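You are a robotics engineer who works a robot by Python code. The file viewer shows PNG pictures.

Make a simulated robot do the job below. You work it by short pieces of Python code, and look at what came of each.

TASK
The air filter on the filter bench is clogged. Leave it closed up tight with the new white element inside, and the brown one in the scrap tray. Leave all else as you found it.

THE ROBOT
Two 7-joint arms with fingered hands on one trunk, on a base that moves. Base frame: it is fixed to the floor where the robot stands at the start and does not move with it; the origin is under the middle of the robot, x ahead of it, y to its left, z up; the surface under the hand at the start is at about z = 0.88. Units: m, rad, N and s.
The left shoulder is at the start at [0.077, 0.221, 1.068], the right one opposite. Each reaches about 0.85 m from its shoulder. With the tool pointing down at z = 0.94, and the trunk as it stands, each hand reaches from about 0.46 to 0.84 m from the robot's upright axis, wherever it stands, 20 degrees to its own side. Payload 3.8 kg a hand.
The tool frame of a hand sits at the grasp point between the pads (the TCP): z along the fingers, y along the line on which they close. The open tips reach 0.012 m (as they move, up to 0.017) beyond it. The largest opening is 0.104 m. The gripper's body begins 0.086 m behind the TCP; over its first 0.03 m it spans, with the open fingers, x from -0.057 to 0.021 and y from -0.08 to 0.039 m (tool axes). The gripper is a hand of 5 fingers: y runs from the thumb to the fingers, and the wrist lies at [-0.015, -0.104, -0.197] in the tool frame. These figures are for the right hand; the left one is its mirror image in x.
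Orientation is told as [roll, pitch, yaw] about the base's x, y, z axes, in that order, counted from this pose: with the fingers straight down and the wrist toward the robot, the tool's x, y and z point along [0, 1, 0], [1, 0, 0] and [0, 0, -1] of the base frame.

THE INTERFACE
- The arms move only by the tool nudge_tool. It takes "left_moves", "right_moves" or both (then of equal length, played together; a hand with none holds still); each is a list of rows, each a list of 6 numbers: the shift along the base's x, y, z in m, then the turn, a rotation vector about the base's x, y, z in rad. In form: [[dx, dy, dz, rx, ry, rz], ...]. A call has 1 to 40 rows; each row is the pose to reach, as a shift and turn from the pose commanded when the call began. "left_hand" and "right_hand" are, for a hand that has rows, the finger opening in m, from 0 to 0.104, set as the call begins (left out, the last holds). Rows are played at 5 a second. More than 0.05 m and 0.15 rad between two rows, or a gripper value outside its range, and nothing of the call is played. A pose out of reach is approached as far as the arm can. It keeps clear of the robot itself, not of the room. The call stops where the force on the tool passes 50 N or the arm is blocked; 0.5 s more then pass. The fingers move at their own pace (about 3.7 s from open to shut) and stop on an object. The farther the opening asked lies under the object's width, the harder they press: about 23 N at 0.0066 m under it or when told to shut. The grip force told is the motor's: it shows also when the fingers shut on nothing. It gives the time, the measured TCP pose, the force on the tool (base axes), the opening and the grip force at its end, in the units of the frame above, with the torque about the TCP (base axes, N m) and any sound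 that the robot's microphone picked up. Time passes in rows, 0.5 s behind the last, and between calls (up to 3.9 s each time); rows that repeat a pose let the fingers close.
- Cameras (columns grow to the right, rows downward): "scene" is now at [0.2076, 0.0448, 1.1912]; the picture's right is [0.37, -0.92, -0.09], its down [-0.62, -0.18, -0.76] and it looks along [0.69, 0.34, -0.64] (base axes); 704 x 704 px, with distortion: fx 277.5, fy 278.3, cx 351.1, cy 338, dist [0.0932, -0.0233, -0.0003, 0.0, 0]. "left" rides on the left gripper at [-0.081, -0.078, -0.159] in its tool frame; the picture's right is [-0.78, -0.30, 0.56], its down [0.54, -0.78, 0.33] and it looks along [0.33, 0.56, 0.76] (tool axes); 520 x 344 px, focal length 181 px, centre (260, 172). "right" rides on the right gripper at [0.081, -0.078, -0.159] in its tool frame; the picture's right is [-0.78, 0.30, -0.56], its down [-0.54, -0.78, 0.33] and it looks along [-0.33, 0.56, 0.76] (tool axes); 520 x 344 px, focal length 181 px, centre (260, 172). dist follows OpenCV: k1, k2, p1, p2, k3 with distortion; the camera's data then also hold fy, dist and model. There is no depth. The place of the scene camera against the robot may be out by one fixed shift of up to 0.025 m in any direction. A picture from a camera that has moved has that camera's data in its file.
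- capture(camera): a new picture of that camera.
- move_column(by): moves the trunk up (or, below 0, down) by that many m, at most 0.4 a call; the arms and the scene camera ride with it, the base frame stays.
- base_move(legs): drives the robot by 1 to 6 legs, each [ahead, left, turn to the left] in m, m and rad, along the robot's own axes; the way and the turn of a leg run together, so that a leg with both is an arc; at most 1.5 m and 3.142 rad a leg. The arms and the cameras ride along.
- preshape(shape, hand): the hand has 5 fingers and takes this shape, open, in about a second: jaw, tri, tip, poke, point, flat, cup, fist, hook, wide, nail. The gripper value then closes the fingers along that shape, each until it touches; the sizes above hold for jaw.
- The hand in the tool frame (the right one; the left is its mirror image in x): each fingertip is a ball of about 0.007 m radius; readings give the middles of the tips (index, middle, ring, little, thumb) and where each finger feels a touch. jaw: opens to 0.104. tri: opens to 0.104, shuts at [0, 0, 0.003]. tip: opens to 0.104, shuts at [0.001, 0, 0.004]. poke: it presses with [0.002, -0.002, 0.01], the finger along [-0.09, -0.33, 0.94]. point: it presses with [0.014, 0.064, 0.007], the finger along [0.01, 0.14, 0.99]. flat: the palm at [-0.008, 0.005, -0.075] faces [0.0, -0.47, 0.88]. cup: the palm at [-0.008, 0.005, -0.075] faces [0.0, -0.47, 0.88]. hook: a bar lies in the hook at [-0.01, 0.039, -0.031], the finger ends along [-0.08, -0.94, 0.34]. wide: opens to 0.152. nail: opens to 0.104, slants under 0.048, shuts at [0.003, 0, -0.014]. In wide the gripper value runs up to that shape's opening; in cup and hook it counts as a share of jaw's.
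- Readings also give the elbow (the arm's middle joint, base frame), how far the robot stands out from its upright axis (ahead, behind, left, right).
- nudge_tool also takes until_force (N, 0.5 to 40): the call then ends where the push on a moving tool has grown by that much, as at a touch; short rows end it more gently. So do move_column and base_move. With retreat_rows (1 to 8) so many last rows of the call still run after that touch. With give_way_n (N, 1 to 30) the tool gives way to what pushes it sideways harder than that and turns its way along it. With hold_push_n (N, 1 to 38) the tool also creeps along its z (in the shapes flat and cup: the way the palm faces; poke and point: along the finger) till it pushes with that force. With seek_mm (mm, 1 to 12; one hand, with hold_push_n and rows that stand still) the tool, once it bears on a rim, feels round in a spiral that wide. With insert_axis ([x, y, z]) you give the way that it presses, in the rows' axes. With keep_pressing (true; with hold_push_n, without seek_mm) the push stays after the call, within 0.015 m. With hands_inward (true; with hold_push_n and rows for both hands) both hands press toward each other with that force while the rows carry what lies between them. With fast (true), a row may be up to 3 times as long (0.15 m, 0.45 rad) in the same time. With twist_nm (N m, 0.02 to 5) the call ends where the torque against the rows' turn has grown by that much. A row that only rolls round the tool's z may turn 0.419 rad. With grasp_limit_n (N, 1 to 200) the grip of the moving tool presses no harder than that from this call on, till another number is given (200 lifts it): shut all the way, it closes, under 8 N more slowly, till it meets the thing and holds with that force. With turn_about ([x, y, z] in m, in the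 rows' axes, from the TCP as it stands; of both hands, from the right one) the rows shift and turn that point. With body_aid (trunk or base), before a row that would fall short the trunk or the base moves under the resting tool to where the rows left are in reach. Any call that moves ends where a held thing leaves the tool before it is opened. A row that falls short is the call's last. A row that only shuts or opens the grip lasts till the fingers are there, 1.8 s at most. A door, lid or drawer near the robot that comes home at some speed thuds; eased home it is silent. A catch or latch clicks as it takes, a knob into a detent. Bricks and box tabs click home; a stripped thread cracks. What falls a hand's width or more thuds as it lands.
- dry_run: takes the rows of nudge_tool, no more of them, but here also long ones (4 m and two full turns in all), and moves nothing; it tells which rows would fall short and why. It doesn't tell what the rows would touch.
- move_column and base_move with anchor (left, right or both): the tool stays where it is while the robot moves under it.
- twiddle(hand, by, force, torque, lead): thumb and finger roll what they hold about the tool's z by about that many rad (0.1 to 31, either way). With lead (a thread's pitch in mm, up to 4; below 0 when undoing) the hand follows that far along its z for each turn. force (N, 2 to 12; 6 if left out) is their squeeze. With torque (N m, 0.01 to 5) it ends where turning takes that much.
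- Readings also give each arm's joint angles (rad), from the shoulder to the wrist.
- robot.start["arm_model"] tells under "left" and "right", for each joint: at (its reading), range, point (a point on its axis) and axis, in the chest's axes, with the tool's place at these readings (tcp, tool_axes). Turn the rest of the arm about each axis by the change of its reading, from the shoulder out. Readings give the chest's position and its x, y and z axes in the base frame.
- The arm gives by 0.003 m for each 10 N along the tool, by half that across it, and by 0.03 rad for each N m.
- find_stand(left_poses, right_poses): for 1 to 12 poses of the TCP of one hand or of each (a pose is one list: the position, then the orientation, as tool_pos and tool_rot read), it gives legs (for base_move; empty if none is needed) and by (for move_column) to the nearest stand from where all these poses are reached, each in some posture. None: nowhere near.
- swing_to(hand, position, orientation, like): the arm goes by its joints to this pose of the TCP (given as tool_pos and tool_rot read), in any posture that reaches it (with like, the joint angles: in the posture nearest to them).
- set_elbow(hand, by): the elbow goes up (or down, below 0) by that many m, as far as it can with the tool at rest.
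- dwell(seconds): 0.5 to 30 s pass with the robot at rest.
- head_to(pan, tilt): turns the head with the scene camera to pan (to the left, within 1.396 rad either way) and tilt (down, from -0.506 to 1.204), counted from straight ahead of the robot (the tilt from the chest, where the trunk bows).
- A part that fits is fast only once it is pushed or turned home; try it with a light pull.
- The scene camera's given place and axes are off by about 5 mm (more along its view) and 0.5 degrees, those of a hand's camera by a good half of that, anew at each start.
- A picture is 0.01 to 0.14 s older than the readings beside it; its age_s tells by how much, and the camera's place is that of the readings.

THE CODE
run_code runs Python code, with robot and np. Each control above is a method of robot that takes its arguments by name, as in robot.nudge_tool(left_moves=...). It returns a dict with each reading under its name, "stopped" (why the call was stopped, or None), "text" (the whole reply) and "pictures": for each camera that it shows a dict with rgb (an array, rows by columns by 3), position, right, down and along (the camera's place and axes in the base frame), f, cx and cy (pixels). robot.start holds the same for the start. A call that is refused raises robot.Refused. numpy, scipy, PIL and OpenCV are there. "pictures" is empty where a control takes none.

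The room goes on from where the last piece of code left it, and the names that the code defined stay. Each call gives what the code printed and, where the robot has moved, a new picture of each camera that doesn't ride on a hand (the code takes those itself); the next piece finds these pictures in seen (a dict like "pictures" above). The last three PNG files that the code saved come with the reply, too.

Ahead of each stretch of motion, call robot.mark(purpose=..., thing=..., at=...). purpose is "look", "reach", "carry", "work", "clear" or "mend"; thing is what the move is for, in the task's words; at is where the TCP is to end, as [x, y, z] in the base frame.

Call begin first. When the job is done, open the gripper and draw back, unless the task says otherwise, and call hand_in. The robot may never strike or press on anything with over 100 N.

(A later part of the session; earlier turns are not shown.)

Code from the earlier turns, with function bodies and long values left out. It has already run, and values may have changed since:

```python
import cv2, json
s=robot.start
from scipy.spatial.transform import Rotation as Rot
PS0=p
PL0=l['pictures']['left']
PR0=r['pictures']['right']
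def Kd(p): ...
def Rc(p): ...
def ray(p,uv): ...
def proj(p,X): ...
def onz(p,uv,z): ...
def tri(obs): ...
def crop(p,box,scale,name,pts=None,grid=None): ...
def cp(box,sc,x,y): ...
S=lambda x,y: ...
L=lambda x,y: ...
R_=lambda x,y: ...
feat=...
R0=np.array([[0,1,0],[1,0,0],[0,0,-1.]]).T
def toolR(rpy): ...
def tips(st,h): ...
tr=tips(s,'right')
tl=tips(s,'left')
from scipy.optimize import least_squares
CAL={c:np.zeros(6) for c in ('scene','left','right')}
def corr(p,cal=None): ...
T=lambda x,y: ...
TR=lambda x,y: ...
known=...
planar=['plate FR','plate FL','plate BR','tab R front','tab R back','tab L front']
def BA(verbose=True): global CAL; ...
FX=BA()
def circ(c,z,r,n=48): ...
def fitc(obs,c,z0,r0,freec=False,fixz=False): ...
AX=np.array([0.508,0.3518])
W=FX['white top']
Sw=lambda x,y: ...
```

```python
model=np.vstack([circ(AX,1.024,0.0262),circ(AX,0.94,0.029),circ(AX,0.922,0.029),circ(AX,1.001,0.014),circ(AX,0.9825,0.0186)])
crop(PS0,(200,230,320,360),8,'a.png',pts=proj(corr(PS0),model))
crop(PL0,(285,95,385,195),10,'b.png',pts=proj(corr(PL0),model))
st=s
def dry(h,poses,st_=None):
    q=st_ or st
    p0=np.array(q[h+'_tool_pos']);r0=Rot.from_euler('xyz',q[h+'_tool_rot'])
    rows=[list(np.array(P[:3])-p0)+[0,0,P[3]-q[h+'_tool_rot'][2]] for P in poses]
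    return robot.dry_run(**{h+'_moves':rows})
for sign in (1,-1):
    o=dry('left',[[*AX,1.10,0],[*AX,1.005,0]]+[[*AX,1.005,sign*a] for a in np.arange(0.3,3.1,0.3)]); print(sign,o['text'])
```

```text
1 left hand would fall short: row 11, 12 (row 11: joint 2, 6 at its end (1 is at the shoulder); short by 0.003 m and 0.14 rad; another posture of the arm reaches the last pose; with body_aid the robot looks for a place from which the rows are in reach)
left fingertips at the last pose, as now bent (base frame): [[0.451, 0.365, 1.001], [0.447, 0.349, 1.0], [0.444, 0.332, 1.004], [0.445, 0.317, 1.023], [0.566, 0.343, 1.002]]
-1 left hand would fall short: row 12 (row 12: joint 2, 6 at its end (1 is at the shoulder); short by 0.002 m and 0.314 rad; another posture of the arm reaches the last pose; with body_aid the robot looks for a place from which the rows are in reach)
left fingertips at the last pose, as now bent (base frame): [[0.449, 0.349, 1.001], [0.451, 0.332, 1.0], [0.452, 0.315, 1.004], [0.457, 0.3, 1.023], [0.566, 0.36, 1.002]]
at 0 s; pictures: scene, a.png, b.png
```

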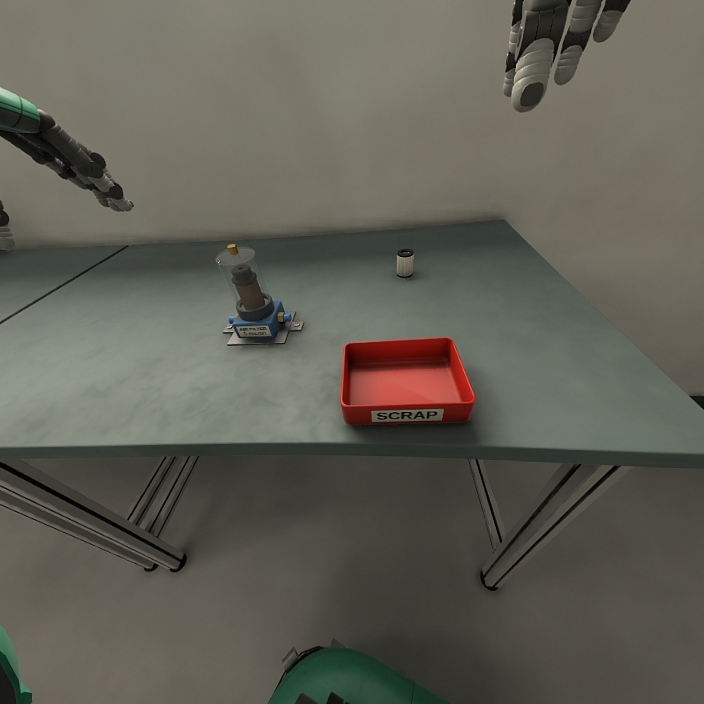

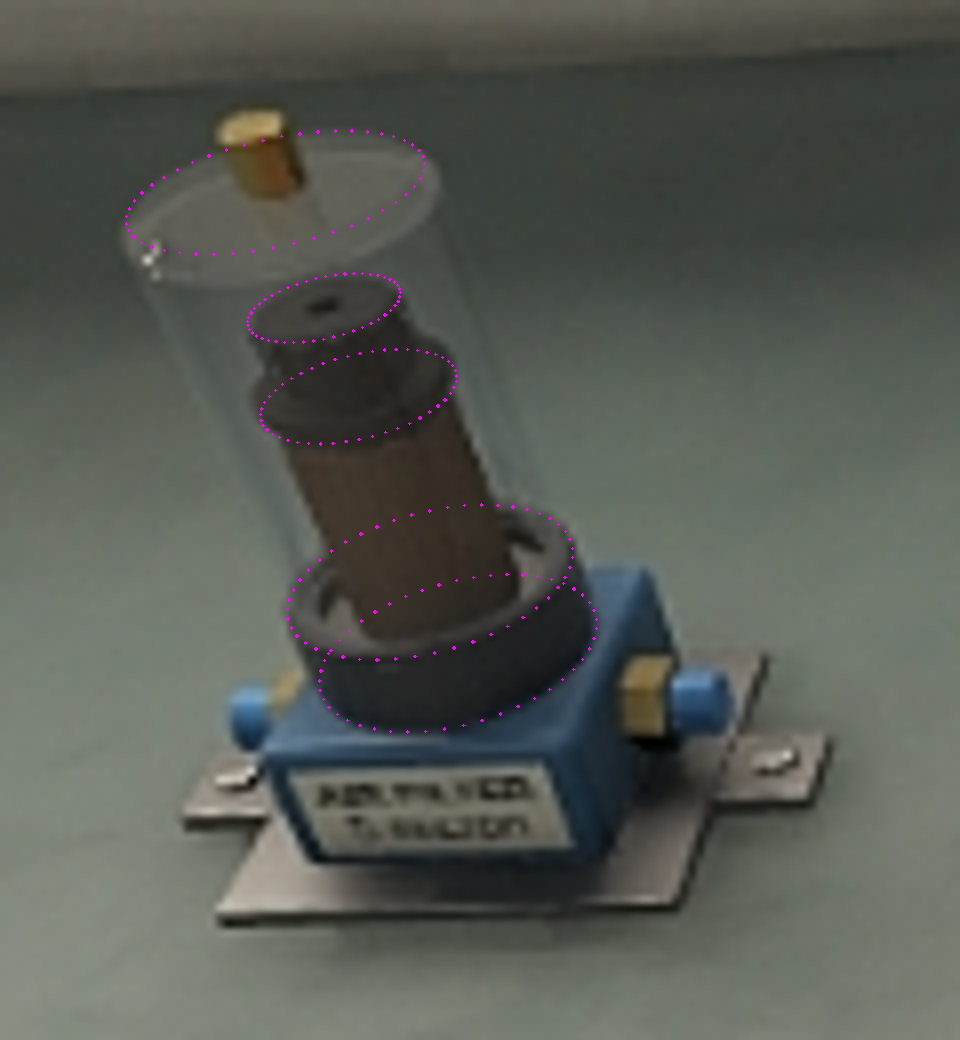

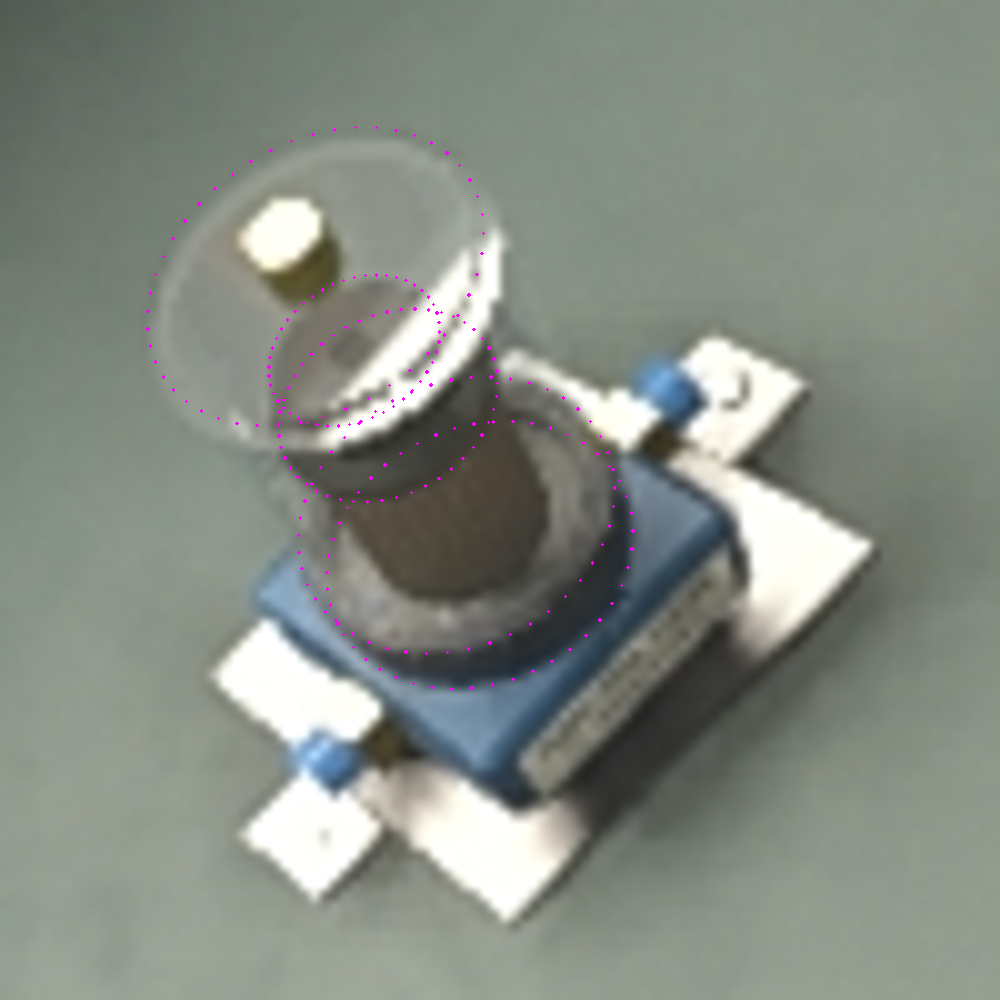

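```python
AM=s['arm_model']
def fk(h,q,st_,dz=0):
    m=AM[h];Rm=np.eye(3);t=np.zeros(3);pts=[]
    for i in range(7):
        a=np.array(m['axis'][i]);a/=np.linalg.norm(a);P=np.array(m['point'][i])
        pts.append(Rm@P+t)
        Ri=Rot.from_rotvec(a*(q[i]-m['at'][i])).as_matrix()
        t=t+Rm@(P-Ri@P);Rm=Rm@Ri
    C=np.array(st_['chest axes']).T;c=np.array(st_['chest position'])+[0,0,dz]
    return C@(Rm@np.array(m['tcp'])+t)+c, C@Rm@np.array(m['tool_axes']).T, np.array(pts)@C.T+c
def ik(h,pos,rpy,q0,st_,dz=0):
    rg=np.array(AM[h]['range']);Rt=toolR(rpy);mid=rg.mean(1);half=(rg[:,1]-rg[:,0])/2
    def res(q):
        P,Rm,_=fk(h,q,st_,dz)
        return np.r_[(P-pos)*300,Rot.from_matrix(Rm@Rt.T).as_rotvec()*100,0.3*(q-q0),0.6*((q-mid)/half)**3]
    o=least_squares(res,np.clip(q0,rg[:,0]+1e-3,rg[:,1]-1e-3),bounds=(rg[:,0],rg[:,1]))
    return o.x,np.linalg.norm(o.fun[:3])/300,np.linalg.norm(o.fun[3:6])/100
np.set_printoptions(suppress=True,linewidth=200)
for dz in (0,0.2):
  print('dz',dz)
  for sign in (1,-1):
    q=np.array(s['left_joint angles'])
    for a in np.arange(0,2.7,0.4):
        q,e1,e2=ik('left',np.r_[AX,1.003],[0,0,sign*a],q,s,dz)
        print(round(sign*a,1),np.round(q,2),round(e1,4),round(e2,3),np.round(fk('left',q,s,dz)[2][3],3))
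for P in ([[*AX,1.1,0.9],[*AX,0.965,0.9]],[[*W[:2],1.0,0.6],[*W[:2],0.92,0.6]],[[*W[:2],1.0,0.9],[*W[:2],0.92,0.9]],[[0.447,0.085,1.0,0.7],[0.447,0.085,0.925,0.7]]):
    print(dry('right',P)['text'])
for P in ([[*W[:2],1.0,0],[*W[:2],0.92,0]],[[0.447,0.085,1.0,-0.3],[0.447,0.085,0.925,-0.3]]):
    print(dry('left',P)['text'])
```

```text
dz 0
0.0 [ 0.05  1.76  0.5   2.01  1.54 -1.2   0.56] 0.0 0.0 [0.113 0.506 1.13 ]
0.4 [ 0.04  1.92  0.45  2.06  1.43 -1.28  1.08] 0.0 0.0 [0.123 0.491 1.174]
0.8 [-0.07  2.11  0.51  2.03  1.45 -1.43  1.53] 0.0 0.0 [0.148 0.465 1.214]
1.2 [-0.2   2.25  0.59  1.92  1.54 -1.61  1.89] 0.0 0.0 [0.181 0.437 1.235]
1.6 [-0.33  2.37  0.65  1.76  1.69 -1.77  2.19] 0.0 0.0 [0.214 0.411 1.243]
2.0 [-0.43  2.47  0.66  1.56  1.86 -1.91  2.48] 0.0 0.0 [0.242 0.389 1.242]
2.4 [-0.51  2.54  0.64  1.36  2.06 -2.01  2.75] 0.0 0.0 [0.263 0.371 1.235]
-0.0 [ 0.05  1.76  0.5   2.01  1.54 -1.2   0.56] 0.0 0.0 [0.113 0.506 1.13 ]
-0.4 [ 0.    1.73  0.53  1.89  1.81 -1.14  0.01] 0.0 0.0 [0.114 0.507 1.122]
-0.8 [-0.18  1.8   0.64  1.72  2.13 -1.19 -0.54] 0.0 0.0 [0.13  0.502 1.134]
-1.2 [-0.4   1.91  0.8   1.53  2.38 -1.36 -1.02] 0.0 0.0 [0.161 0.49  1.148]
-1.6 [-0.59  2.04  0.91  1.33  2.51 -1.59 -1.43] 0.0 0.0 [0.2   0.471 1.158]
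-2.0 [-0.7   2.19  0.96  1.15  2.55 -1.83 -1.79] 0.0 0.0 [0.238 0.445 1.165]
-2.4 [-0.71  2.35  0.85  1.03  2.57 -2.01 -2.19] 0.0001 0.0 [0.266 0.413 1.18 ]
dz 0.2
0.0 [ 0.22  1.08  0.04  2.08  0.87 -1.23  0.45] 0.0 0.0 [0.102 0.48  1.131]
0.4 [ 0.39  1.14 -0.2   2.13  0.66 -1.41  0.99] 0.0 0.0 [0.123 0.485 1.147]
0.8 [ 0.71  1.13 -0.55  2.1   0.57 -1.67  1.43] 0.0 0.0 [0.16  0.479 1.156]
1.2 [ 1.13  1.11 -0.99  1.99  0.68 -1.88  1.86] 0.0 0.0 [0.204 0.471 1.184]
1.6 [ 1.58  1.04 -1.48  1.82  0.97 -1.95  2.31] 0.0 0.0 [0.245 0.458 1.23 ]
2.0 [ 1.86  0.92 -1.83  1.63  1.32 -1.94  2.68] 0.0 0.0 [0.275 0.436 1.271]
2.4 [ 1.98  0.81 -2.02  1.43  1.63 -1.91  2.97] 0.0 0.0 [0.294 0.415 1.293]
-0.0 [ 0.22  1.08  0.04  2.08  0.87 -1.23  0.45] 0.0 0.0 [0.102 0.48  1.131]
-0.4 [ 0.22  1.16  0.05  1.96  1.24 -1.11 -0.06] 0.0 0.0 [0.103 0.49  1.152]
-0.8 [ 0.4   1.15 -0.08  1.79  1.53 -1.2  -0.6 ] 0.0 0.0 [0.124 0.487 1.153]
-1.2 [ 0.68  1.12 -0.31  1.6   1.72 -1.4  -1.04] 0.0 0.0 [0.159 0.48  1.156]
-1.6 [ 1.    1.08 -0.64  1.4   1.83 -1.61 -1.42] 0.0 0.0 [0.198 0.47  1.173]
-2.0 [ 1.32  1.02 -1.03  1.23  1.93 -1.77 -1.79] 0.0 0.0 [0.236 0.457 1.199]
-2.4 [ 1.58  0.93 -1.41  1.11  1.98 -1.88 -2.16] 0.0 0.0 [0.268 0.439 1.228]
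right hand would fall short: row 1, 2 (row 1: joint 2 at its end (1 is at the shoulder); short by 0.071 m and 0.175 rad; no clear posture reaches the last pose from here; it does with the base 0.071 m ahead and 0.071 to the left; it does with the tool turned by [0.209, -0.157, 0.0] rad about the base axes; with body_aid the robot looks for a place from which the rows are in reach)
right fingertips at the last pose, as now bent (base frame): [[0.539, 0.4, 0.962], [0.553, 0.39, 0.961], [0.566, 0.379, 0.965], [0.576, 0.369, 0.984], [0.47, 0.304, 0.963]]
right hand would fall short: row 1, 2 (row 1: joint 7 at its end (1 is at the shoulder); short by 0.073 m and 0.122 rad; no clear posture reaches the last pose from here; it does with the base 0.071 m ahead and 0.071 to the left; with body_aid the robot looks for a place from which the rows are in reach)
right fingertips at the last pose, as now bent (base frame): [[0.794, 0.189, 0.917], [0.804, 0.176, 0.916], [0.814, 0.162, 0.92], [0.82, 0.148, 0.939], [0.7, 0.118, 0.918]]
right hand would fall short: row 1, 2 (row 1: joint 7 at its end (1 is at the shoulder); short by 0.098 m and 0.262 rad; no clear posture reaches the last pose from here; it does with the base 0.071 m ahead and 0.071 to the left and the trunk moved by -0.15; with body_aid the robot looks for a place from which the rows are in reach)
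right fingertips at the last pose, as now bent (base frame): [[0.78, 0.201, 0.917], [0.794, 0.191, 0.916], [0.808, 0.18, 0.92], [0.818, 0.17, 0.939], [0.712, 0.105, 0.918]]
every row is in reach
right fingertips at the last pose, as now bent (base frame): [[0.487, 0.126, 0.922], [0.498, 0.113, 0.921], [0.509, 0.1, 0.925], [0.518, 0.088, 0.944], [0.401, 0.046, 0.923]]
left hand would fall short: row 1, 2 (row 1: joint 2 at its end (1 is at the shoulder); short by 0.049 m and 0.0 rad; another posture of the arm reaches the last pose; with body_aid the robot looks for a place from which the rows are in reach)
left fingertips at the last pose, as now bent (base frame): [[0.807, 0.146, 0.916], [0.808, 0.163, 0.915], [0.809, 0.18, 0.919], [0.806, 0.195, 0.938], [0.69, 0.152, 0.917]]
every row is in reach
left fingertips at the last pose, as now bent (base frame): [[0.5, 0.062, 0.921], [0.506, 0.078, 0.92], [0.512, 0.093, 0.924], [0.514, 0.109, 0.943], [0.39, 0.102, 0.922]]
at 0 s; pictures: scene
```

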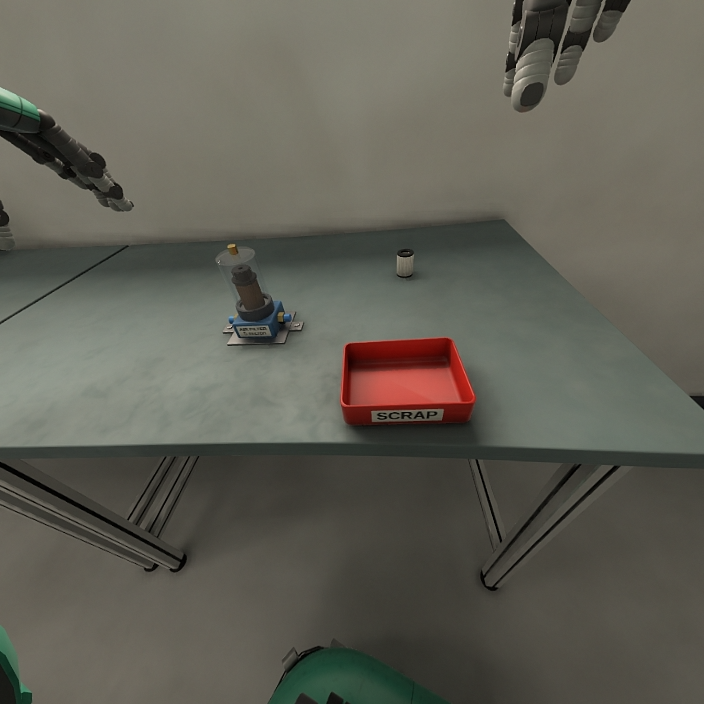

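```python
for yaw in (-0.8,-0.6,-0.4,-0.2,0,0.2):
    print(yaw,dry('left',[[*AX,1.06,0],[0.447,0.095,1.0,-0.4],[0.447,0.095,0.925,-0.4],[0.47,0.1,1.0,-0.4],[*W[:2],0.98,yaw],[*W[:2],0.92,yaw]])['text'].split('\n')[0])
for dz in (0,0.1,0.2):
  for yaw in (-0.4,0):
    q=np.array(s['left_joint angles'])
    for a in np.linspace(0,1,6):
        q,e1,e2=ik('left',np.r_[AX,1.003]*(1-a)+a*np.r_[W[:2],0.96],[0,0,yaw*a],q,s,dz)
    print(dz,yaw,np.round(q,2),round(e1,4),round(e2,3),np.round(fk('left',q,s,dz)[2][3],3))
print(robot.find_stand(left_poses=[[*W[:2],0.92,0,0,-0.2],[*W[:2],0.99,0,0,-0.2],[*AX,1.0,0,0,-1.6],[*AX,1.0,0,0,1.6],[*AX,1.11,0,0,1.6],[0.447,0.095,0.925,0,0,-0.4]])['text'])
print(dry('right',[[0.42,-0.25,1.15,0]])['text'])
PSc=corr(PS0)
for uv in [(0,447),(350,443),(703,456),(0,323),(128,245),(300,235),(690,395)]: print(uv,np.round(onz(PSc,uv,0.884),3))
```

```text
-0.8 left hand would fall short: row 5, 6 (row 5: joint 1, 2 at its end (1 is at the shoulder); short by 0.054 m and 0.07 rad; another posture of the arm reaches the last pose; with body_aid the robot looks for a place from which the rows are in reach)
-0.6 left hand would fall short: row 5, 6 (row 5: joint 2 at its end (1 is at the shoulder); short by 0.048 m and 0.035 rad; another posture of the arm reaches the last pose; with body_aid the robot looks for a place from which the rows are in reach)
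-0.4 left hand would fall short: row 5, 6 (row 5: joint 1, 2 at its end (1 is at the shoulder); short by 0.043 m and 0.0 rad; another posture of the arm reaches the last pose; with body_aid the robot looks for a place from which the rows are in reach)
-0.2 left hand would fall short: row 5, 6 (row 5: joint 2 at its end (1 is at the shoulder); short by 0.046 m and 0.035 rad; another posture of the arm reaches the last pose; with body_aid the robot looks for a place from which the rows are in reach)
0 left hand would fall short: row 5, 6 (row 5: joint 2 at its end (1 is at the shoulder); short by 0.052 m and 0.07 rad; another posture of the arm reaches the last pose; with body_aid the robot looks for a place from which the rows are in reach)
0.2 left hand would fall short: row 5, 6 (row 5: joint 2 at its end (1 is at the shoulder); short by 0.061 m and 0.14 rad; another posture of the arm reaches the last pose; with body_aid the robot looks for a place from which the rows are in reach)
0 -0.4 [-1.15  2.57  1.51  1.09  1.6  -0.99  0.14] 0.0239 0.044 [0.332 0.356 1.113]
0 0 [-1.15  2.57  1.52  1.2   1.29 -1.1   0.7 ] 0.0279 0.052 [0.332 0.356 1.113]
0.1 -0.4 [ 1.55  0.39 -1.02  0.89  1.1  -1.11 -0.01] 0.0 0.0 [0.349 0.308 1.111]
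0.1 0 [ 1.57  0.39 -1.13  1.    0.86 -1.18  0.57] 0.0 0.0 [0.35  0.308 1.114]
0.2 -0.4 [ 1.35  0.3  -0.85  0.79  0.93 -0.98 -0.11] 0.0 0.0 [0.34  0.286 1.159]
0.2 0 [ 1.34  0.3  -0.93  0.91  0.63 -1.06  0.5 ] 0.0 0.0 [0.338 0.285 1.153]
legs: [[0.075, 0.075, 0.0]]
by: 0.0
every row is in reach
right fingertips at the last pose, as now bent (base frame): [[0.477, -0.245, 1.147], [0.478, -0.262, 1.146], [0.478, -0.279, 1.15], [0.476, -0.294, 1.169], [0.36, -0.251, 1.148]]
(0, 447) [0.219 0.531 0.884]
(350, 443) [0.352 0.121 0.884]
(703, 456) [ 0.454 -0.199  0.884]
(0, 323) [0.381 0.886 0.884]
(128, 245) [0.748 1.013 0.884]
(300, 235) [0.925 0.511 0.884]
(690, 395) [ 0.534 -0.216  0.884]
at 0 s; pictures: scene
```

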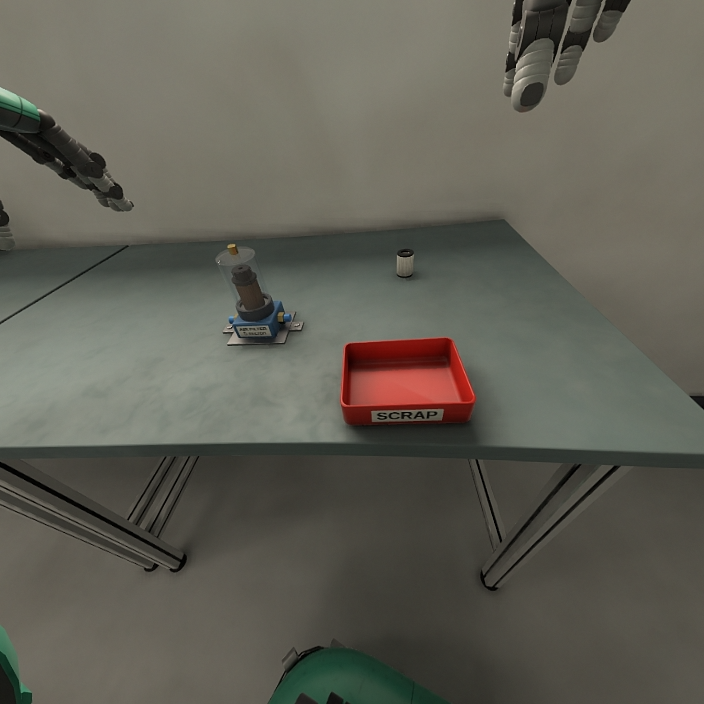

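```python
def show(o,h='left'):
    global st
    st=o
    print('t',o['t'],'stopped:',o['stopped'])
    for ln in o['text'].split('\n'):
        if not ln.startswith(('right_' if h=='left' else 'left_','t:','trunk','robot x','stands','chest','head')): print('  ',ln)
robot.mark(purpose='reach',thing='air filter bowl',at=[0.398,0.445,1.101])
o=robot.move_column(by=0.15,anchor='left'); st=o; print(o['text'])
for yaw in (-0.4,0):
    print(yaw,dry('left',[[*AX,1.06,0],[0.447,0.095,1.0,-0.4],[0.447,0.095,0.925,-0.4],[0.47,0.1,1.0,-0.4],[*W[:2],0.98,yaw],[*W[:2],0.92,yaw]])['text'].split('\n')[0])
for sign in (1,-1):
    o=dry('left',[[*AX,1.10,0],[*AX,1.005,0]]+[[*AX,1.005,sign*a] for a in np.arange(0.3,3.1,0.3)]); print(sign,o['text'])
```

```text
t: 2.9
left_tool_pos: [0.3974, 0.4441, 1.0991]
left_tool_rot: [-0.001, 0.001, -0.002]
left_force: [-0.2, -0.3, -0.3]
left_ft_torque: [0.05, 0.0, -0.02]
left_opening: 0.1037
left_grasp_force: 0.1
left_shape: jaw
left_fingertips: [[-0.0056, 0.0582, 0.0029], [0.0103, 0.0588, 0.0045], [0.0282, 0.0597, 0.0005], [0.0437, 0.0565, -0.0182], [-0.0005, -0.0595, 0.0019]]
left_joint angles: [0.11, 0.899, 0.614, 2.093, 1.052, -1.752, 0.08]
left_elbow: [0.0611, 0.4619, 1.0629]
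right_tool_pos: [0.487, 0.0208, 1.3207]
right_tool_rot: [-0.001, -0.004, -0.001]
right_force: [-0.5, -0.1, 0.2]
right_ft_torque: [-0.02, 0.01, -0.03]
right_opening: 0.1035
right_grasp_force: 0.0
right_shape: jaw
right_fingertips: [[0.0058, 0.058, 0.0034], [-0.0111, 0.0595, 0.0043], [-0.0274, 0.0594, 0.0009], [-0.0429, 0.0573, -0.0193], [0.0005, -0.0593, 0.0021]]
right_joint angles: [2.114, 0.272, -1.312, 1.428, -1.765, 1.754, -2.026]
right_elbow: [0.28, -0.2727, 1.3701]
trunk travel left (down, up): [-0.305, 0.151]
robot x, y, heading: [-0.0024, -0.0033, -0.001]
stands out: [0.563, 0.316, 0.527, 0.344]
chest position: [-0.0126, 0.0004, 1.2343]
chest axes: [[0.9981, 0.0, -0.062], [0.0, 1.0, -0.0001], [0.062, 0.0001, 0.9981]]
head pan, tilt: [0.393, 0.48]
-0.4 left hand would fall short: row 5, 6 (row 5: the arm is stretched; short by 0.011 m and 0.0 rad; the last pose is in reach with the trunk moved by -0.05 m; with body_aid the robot looks for a place from which the rows are in reach)
0 left hand would fall short: row 6 (row 6: the arm is stretched; short by 0.039 m and 0.0 rad; the last pose is in reach with the trunk moved by -0.15 m; with body_aid the robot looks for a place from which the rows are in reach)
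1 left hand would fall short: row 12 (row 12: joint 3, 7 at its end (1 is at the shoulder); short by 0.002 m and 0.105 rad; another posture of the arm reaches the last pose; with body_aid the robot looks for a place from which the rows are in reach)
left fingertips at the last pose, as now bent (base frame): [[0.452, 0.366, 1.003], [0.448, 0.349, 1.002], [0.445, 0.332, 1.006], [0.446, 0.317, 1.025], [0.567, 0.343, 1.004]]
-1 every row is in reach
left fingertips at the last pose, as now bent (base frame): [[0.45, 0.349, 1.003], [0.451, 0.332, 1.002], [0.453, 0.315, 1.006], [0.458, 0.301, 1.025], [0.567, 0.36, 1.004]]
at 3 s; pictures: scene
```

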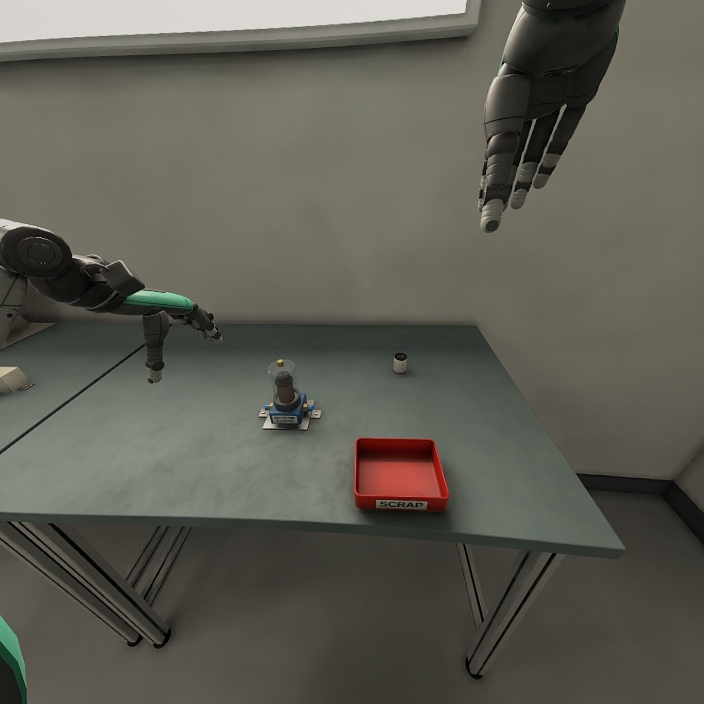

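```python
PS1=seen['scene'];PS1['cam']='scene';ST1=st
CMD={'p':np.array([0.3982,0.4446,1.101]),'yaw':0.0}
def cap(c):
    q=robot.capture(camera=c)['pictures'][c];q['cam']=c;return q
def path(wps,step=0.04,astep=0.14,blend=0.03,ease=True):
    # wps: list of [x,y,z,yaw]; rounded corners, eased ends
    P=[np.r_[CMD['p'],CMD['yaw']]]+[np.array(w,float) for w in wps]
    pts=[P[0]]
    for i in range(1,len(P)-1):
        a,b,c=P[i-1],P[i],P[i+1]
        f1=min(0.5,blend/max(np.linalg.norm((a-b)[:3]),1e-6));f2=min(0.5,blend/max(np.linalg.norm((c-b)[:3]),1e-6))
        A=b+(a-b)*f1;C=b+(c-b)*f2
        for t in np.linspace(0,1,12): pts.append((1-t)**2*A+2*t*(1-t)*b+t*t*C)
    pts.append(P[-1]);pts=np.array(pts);d=np.diff(pts,axis=0)
    cost=np.maximum(np.linalg.norm(d[:,:3],axis=1)/step,np.abs(d[:,3])/astep)+1e-9
    S_=np.r_[0,np.cumsum(cost)];n=max(1,int(np.ceil(S_[-1]+(1 if ease else 0)-1e-6)))
    w=np.ones(n)
    if ease and n>2: w[0]=w[-1]=0.5
    u=np.cumsum(w)/w.sum()*S_[-1]
    return np.array([np.interp(u,S_,pts[:,k]) for k in range(4)]).T
def torows(Q): return [[*(q[:3]-CMD['p']).tolist(),0.,0.,float(q[3]-CMD['yaw'])] for q in np.array(Q,float)]
def play(Q,quiet=False,**kw):
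    global st
    Q=np.array(Q,float)
    o=robot.nudge_tool(left_moves=torows(Q),**kw)
    CMD['p']=Q[-1,:3].copy();CMD['yaw']=float(Q[-1,3])
    for c,q in o['pictures'].items(): q['cam']=c
    st=o
    if not quiet: show(o)
    return o
def cmdest():
    import re
    ests=[]
    for e in np.linspace(0,0.0008,5):
        t=robot.dry_run(left_moves=[[e,e,e,0,0,0]])['text']
        F=np.array(json.loads(t[t.index('[[',t.index('fingertips')):].split('\n')[0]))
        ests.append(F-e)
    F=np.mean(ests,0);Tt=np.array(st['left_fingertips'])@R0.T
    a=Tt-Tt.mean(0);b=F-F.mean(0)
    yaw=np.arctan2((a[:,0]*b[:,1]-a[:,1]*b[:,0]).sum(),(a[:,:2]*b[:,:2]).sum())
    return F.mean(0)-Rot.from_euler('z',yaw).apply(Tt.mean(0)),yaw
print(cmdest())
Q=path([[*AX,1.068,-2.1]])
print(len(Q),robot.dry_run(left_moves=torows(Q))['text'])
robot.mark(purpose='reach',thing='air filter bowl',at=[*AX,1.0])
o=robot.preshape(shape='tri',hand='left');show(o)
o=play(Q,left_hand=0.085)
print(o['pictures'].keys())
PL1=cap('left');ST2=st
model=np.vstack([circ(AX,1.021,0.0272),circ(AX,0.94,0.029),circ(AX,0.922,0.029),circ(AX,1.001,0.014),[FX[k] for k in planar+['brass top','nut top']]])
crop(PL1,(0,0,520,344),2.5,'a.png',pts=proj(corr(PL1),np.vstack([model,tips(st,'left')])),grid=20)
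```

```text
(array([0.39777294, 0.44418028, 1.10072   ]), np.float64(-0.005757882789803417))
16 every row is in reach
left fingertips at the last pose, as now bent (base frame): [[0.473, 0.304, 1.064], [0.487, 0.295, 1.063], [0.501, 0.285, 1.067], [0.516, 0.28, 1.086], [0.537, 0.402, 1.065]]
t 3.8 stopped: None
   left_tool_pos: [0.3974, 0.4428, 1.0994]
   left_tool_rot: [0.001, -0.001, -0.002]
   left_force: [0.1, -0.4, 1.0]
   left_ft_torque: [0.03, -0.02, -0.01]
   left_opening: 0.1018
   left_grasp_force: 0.0
   left_shape: tri
   left_fingertips: [[-0.0076, 0.058, 0.0029], [0.0091, 0.0592, 0.0034], [0.0266, -0.0079, -0.0506], [0.0356, -0.009, -0.0552], [-0.0005, -0.0595, 0.0019]]
   left_joint angles: [0.11, 0.901, 0.614, 2.094, 1.052, -1.754, 0.084]
   left_elbow: [0.0616, 0.4598, 1.0632]
t 7.5 stopped: None
   left_tool_pos: [0.5079, 0.3494, 1.0676]
   left_tool_rot: [-0.002, 0.001, -2.101]
   left_force: [0.2, -0.3, -0.2]
   left_ft_torque: [0.07, 0.0, 0.01]
   left_opening: 0.0853
   left_grasp_force: 0.0
   left_shape: tri
   left_fingertips: [[-0.0091, 0.049, 0.0035], [0.0083, 0.0491, 0.004], [0.0256, -0.0076, -0.0555], [0.0359, -0.0077, -0.0611], [-0.0003, -0.0502, 0.0025]]
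   left_joint angles: [1.503, 0.81, -1.171, 0.881, 1.925, -2.009, -1.878]
   left_elbow: [0.2473, 0.4155, 1.2151]
   left joints allow a turn about the tool's z of: [0.873, -4.887]
dict_keys([])
at 8 s; pictures: scene, a.png
```

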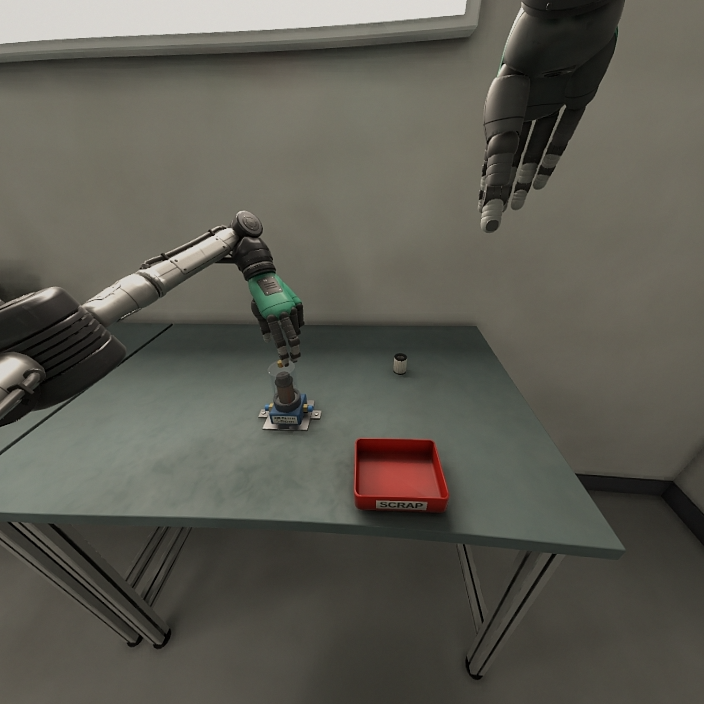

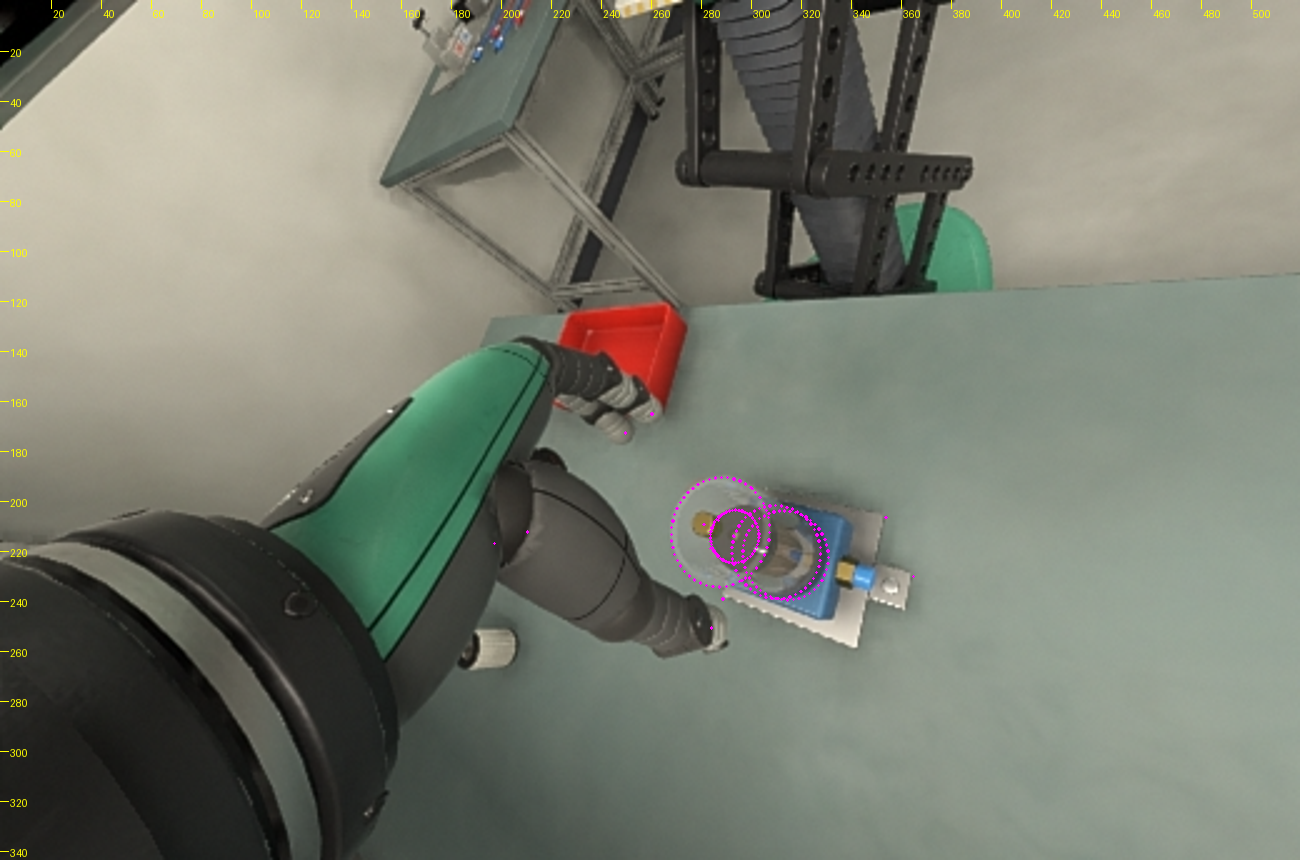

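```python
print(cmdest(),CMD)
crop(PL1,(260,180,375,265),10,'a.png')
crop(PL1,(260,180,375,265),10,'b.png',pts=proj(corr(PL1),model))
crop(PS1,(250,350,330,440),10,'c.png',pts=proj(corr(PS1),[FX[k] for k in planar+['brass top','nut top']]))
```

```text
(array([0.50744015, 0.3509921 , 1.06708   ]), np.float64(-2.0979625846470302)) {'p': array([0.508 , 0.3518, 1.068 ]), 'yaw': -2.1}
at 8 s; pictures: scene, a.png, b.png, c.png
```

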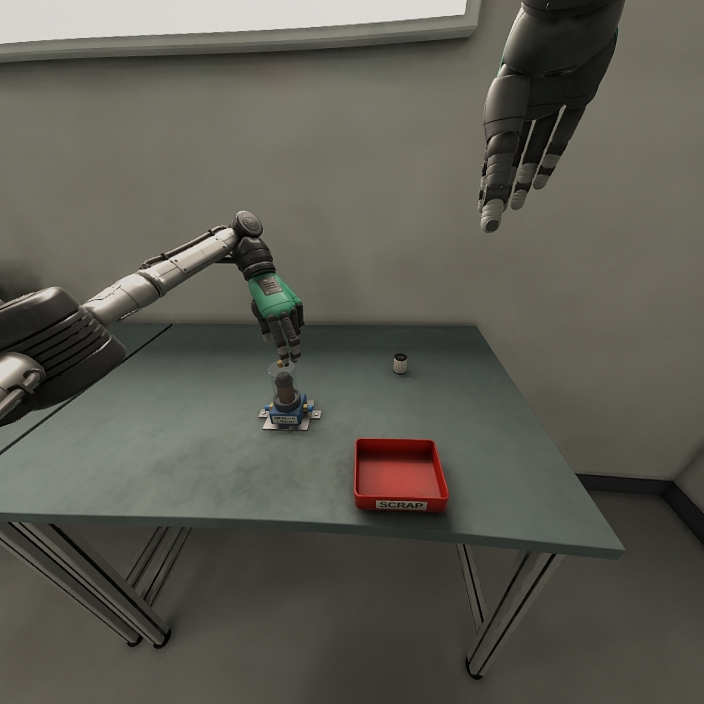

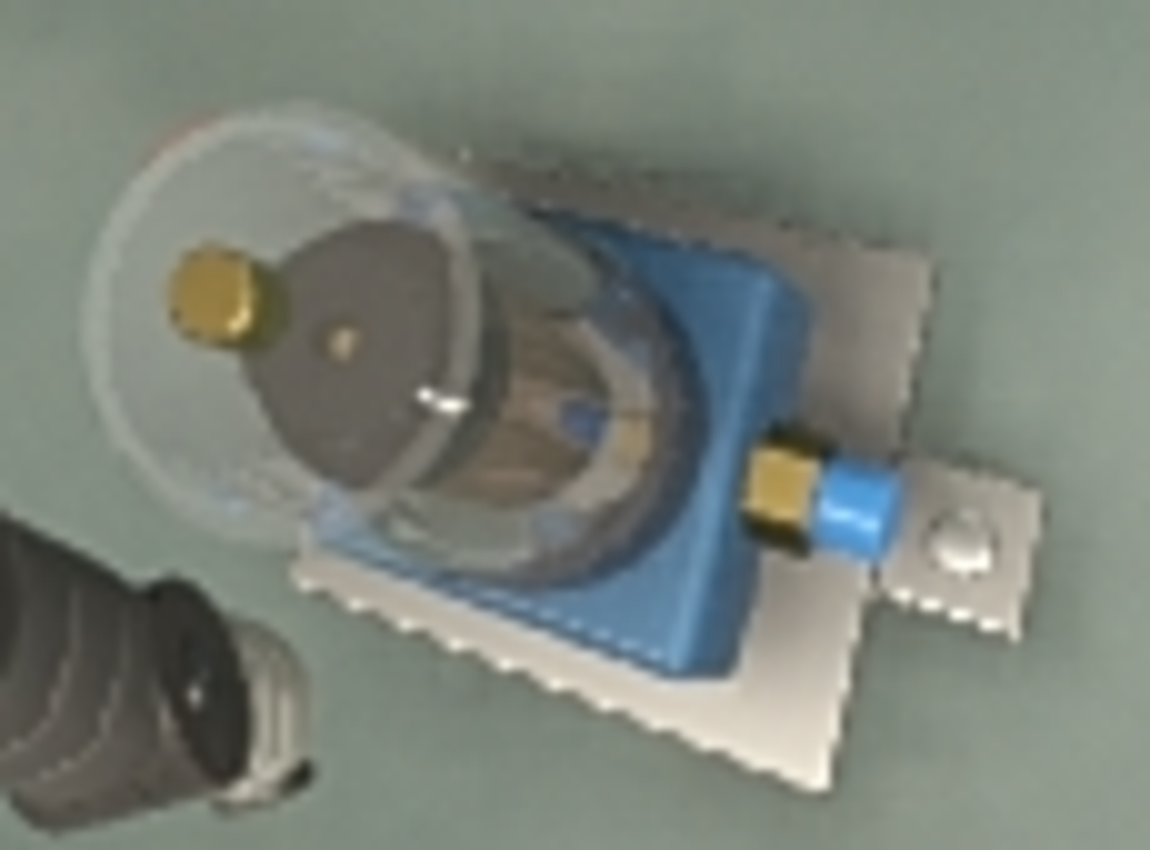

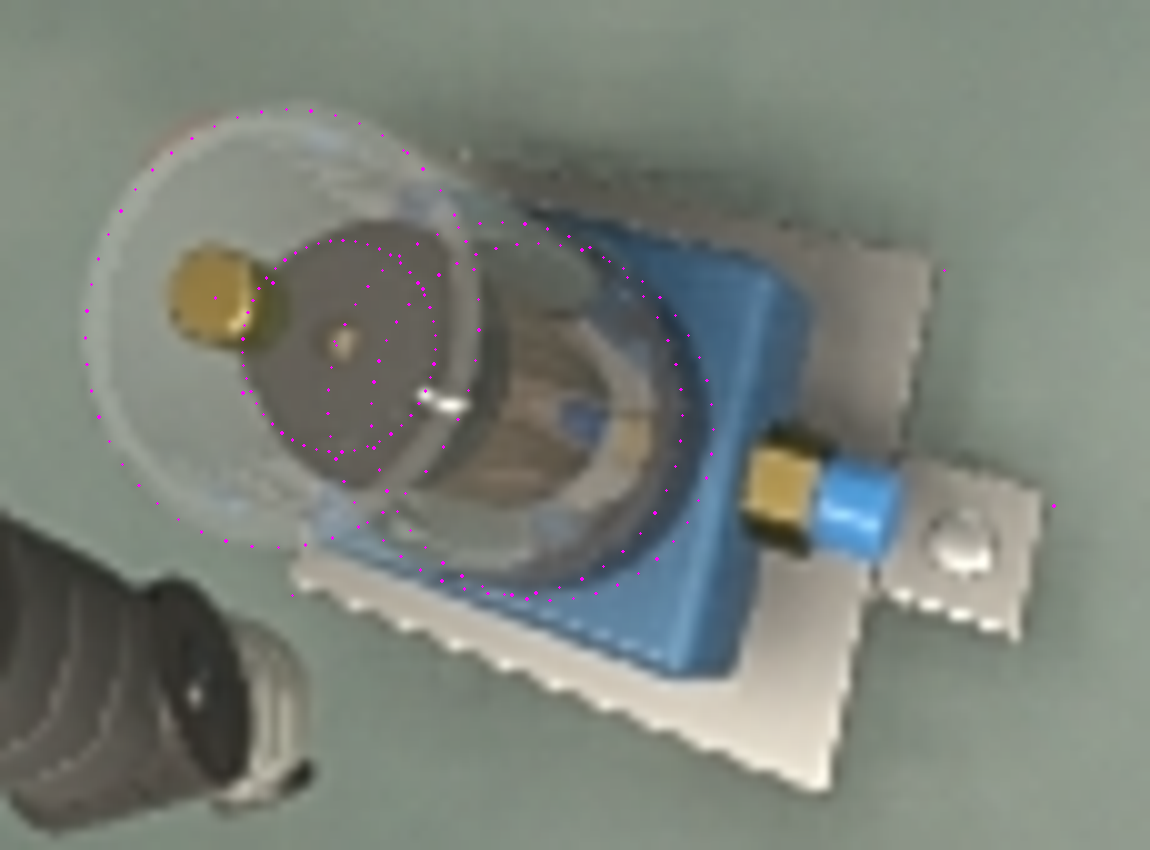

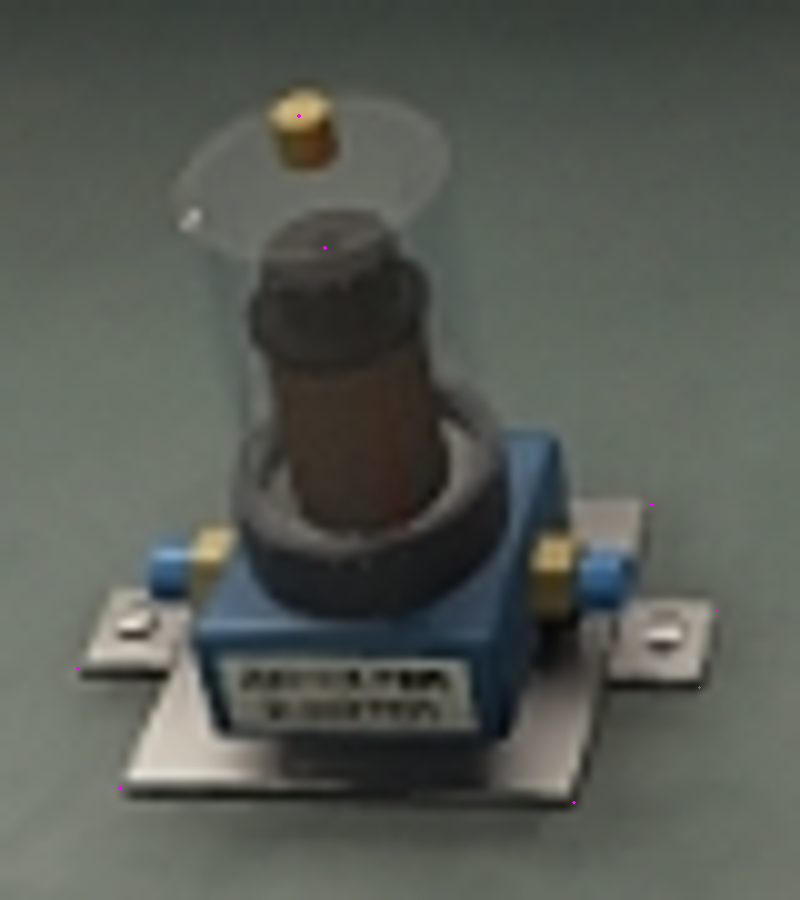

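```python
L1=lambda x,y:cp((260,180),10,x,y); S1=lambda x,y:cp((250,350),10,x,y)
feat['brass top']+=[(PL1,L1(212,295)),(PS1,S1(301,108))]
feat['nut top']+=[(PL1,L1(341,342)),(PS1,S1(327,241))]
feat['plate FL']+=[(PL1,L1(940,257)),(PS1,S1(120,783))]
feat['plate BR']+=[(PL1,L1(290,582)),(PS1,S1(648,500))]
feat['tab L front']+=[(PL1,L1(1047,492)),(PS1,S1(79,665))]
FX=BA()
AX=FX['nut top'][:2].copy();print(AX)
```

```text
scene [ 0.0129  0.007   0.     -0.0117  0.0021  0.0079]
left [-0.0036  0.0013 -0.0008 -0.0073  0.0029 -0.0009]
right [ 0.0015 -0.0024 -0.0016 -0.0009 -0.001  -0.001 ]
plate FR [0.4805 0.2901 0.8863] [0.0007 0.0006 0.0011] [[-0.1, -0.3], [0.2, 0.1], [-0.0, -0.0]]
plate FL [0.4497 0.3853 0.8866] [0.0005 0.0005 0.001 ] [[0.0, 0.0], [0.1, 0.1], [-0.0, 0.2], [0.1, 0.1]]
plate BR [0.5654 0.3179 0.8865] [0.0008 0.0007 0.001 ] [[0.1, -0.0], [-0.2, -0.0], [0.1, 0.0], [0.3, 0.0]]
tab R front [0.5181 0.2796 0.8865] [0.0008 0.0006 0.001 ] [[-0.0, 0.1], [0.1, -0.1], [-0.0, -0.2]]
tab R back [0.5401 0.2868 0.8865] [0.0009 0.0007 0.0011] [[-0.0, -0.0], [-0.3, -0.1], [0.0, 0.4]]
tab L front [0.4746 0.4162 0.8865] [0.0005 0.0005 0.001 ] [[-0.0, 0.1], [0.1, -0.1], [0.1, 0.0], [0.0, -0.1]]
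brass top [0.5078 0.3516 1.0353] [0.0005 0.0005 0.0008] [[0.1, -0.2], [-0.1, -0.1], [0.3, 0.1], [-0.1, 0.2]]
nut top [0.5078 0.3519 1.0007] [0.0005 0.0005 0.0009] [[0.1, 0.0], [-0.2, 0.2], [-0.5, -0.2], [-0.1, 0.2]]
white top [0.7498 0.1527 0.9337] [0.0025 0.001  0.0019] [[-0.1, -0.1], [-0.0, 0.1], [0.2, 0.2]]
tray BL [0.4691 0.1705 0.9217] [0.0011 0.0009 0.0014] [[-0.2, -0.1], [-0.1, -0.2], [0.2, -0.1]]
tray BR [0.5193 0.0354 0.9218] [0.0021 0.0014 0.0015] [[-0.5, -0.1], [1.1, 0.5]]
tray FR [ 0.4216 -0.      0.9219] [0.0016 0.001  0.0015] [[-0.2, 0.5], [0.5, -0.4]]
tray FL [0.373  0.1343 0.9218] [0.0011 0.0011 0.0015] [[0.3, 0.1], [-0.3, -0.2]]
table corner [ 1.0859 -0.0316  0.8839] [0.0168 0.0033 0.0073] [[-0.1, 0.0], [0.1, 0.0]]
[[2.2, 0.4], [-0.4, 1.3], [0.0, -0.4], [-0.8, -0.2], [-0.6, -0.2], [0.7, -0.1], [1.2, -0.0], [-1.4, -1.1], [-0.2, 0.3], [0.4, -0.3], [-0.2, 0.8], [-1.1, -0.4], [0.6, -0.4], [0.5, -0.8], [-0.5, 0.1], [-0.3, -0.6]]
[0.50778976 0.35188071]
at 8 s; pictures: none, as the robot has not moved
```

```python
AX=np.array([0.5078,0.3517]);ZT=0.8835
CMD['p']=np.array([0.5076,0.3508,1.0672]);CMD['yaw']=-2.1
o=play(path([[*AX,1.005,-2.1]],step=0.02),left_hand=0.072)
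PL2=cap('left')
crop(PL2,(200,130,400,300),5,'a.png',pts=proj(corr(PL2),np.vstack([circ(AX,1.0205,0.0272),tips(st,'left')])))
if o['stopped'] is None and np.linalg.norm(np.array(o['left_tool_pos'][:2])-AX)<0.002:
    o=play([[*AX,1.005,-2.1]],left_hand=0.0)
    PL3=cap('left')
    crop(PL3,(200,130,400,300),5,'b.png')
```

```text
t 8.9 stopped: None
   left_tool_pos: [0.5089, 0.3524, 1.0048]
   left_tool_rot: [-0.002, 0.001, -2.101]
   left_force: [-0.6, -0.4, 0.3]
   left_ft_torque: [-0.02, 0.0, 0.02]
   left_opening: 0.0728
   left_grasp_force: 0.1
   left_shape: tri
   left_fingertips: [[-0.0093, 0.0429, 0.0043], [0.0095, 0.0428, 0.0039], [0.0256, -0.0076, -0.0555], [0.0369, -0.0084, -0.0626], [-0.0005, -0.0437, 0.0027]]
   left_joint angles: [1.386, 0.808, -1.164, 0.876, 1.888, -1.916, -1.951]
   left_elbow: [0.2434, 0.4137, 1.1897]
   left joints allow a turn about the tool's z of: [1.047, -4.712]
t 10.8 stopped: None
   left_tool_pos: [0.5087, 0.3519, 1.0049]
   left_tool_rot: [0.0, 0.003, -2.1]
   left_force: [-0.5, -1.2, 0.4]
   left_mean force: [-0.54, -0.41, -0.03]
   left_ft_torque: [0.02, 0.0, 0.0]
   left_opening: 0.0446
   left_grasp_force: 22.6
   left_shape: tri
   left_fingertips: [[-0.009, 0.0285, 0.0042], [0.0074, 0.03, 0.0035], [0.0252, -0.0069, -0.0603], [0.0364, -0.0068, -0.0669], [-0.0002, -0.0329, 0.0024]]
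   left_touch: [[-0.0075, 0.0243, 0.0038], [0.0075, 0.026, 0.0034], -, -, [-0.0007, -0.0275, 0.0027]]
   left_joint angles: [1.386, 0.81, -1.164, 0.88, 1.888, -1.915, -1.95]
   left_elbow: [0.2434, 0.4137, 1.1897]
   left joints allow a turn about the tool's z of: [1.047, -4.712]
at 11 s; pictures: scene, a.png, b.png
```

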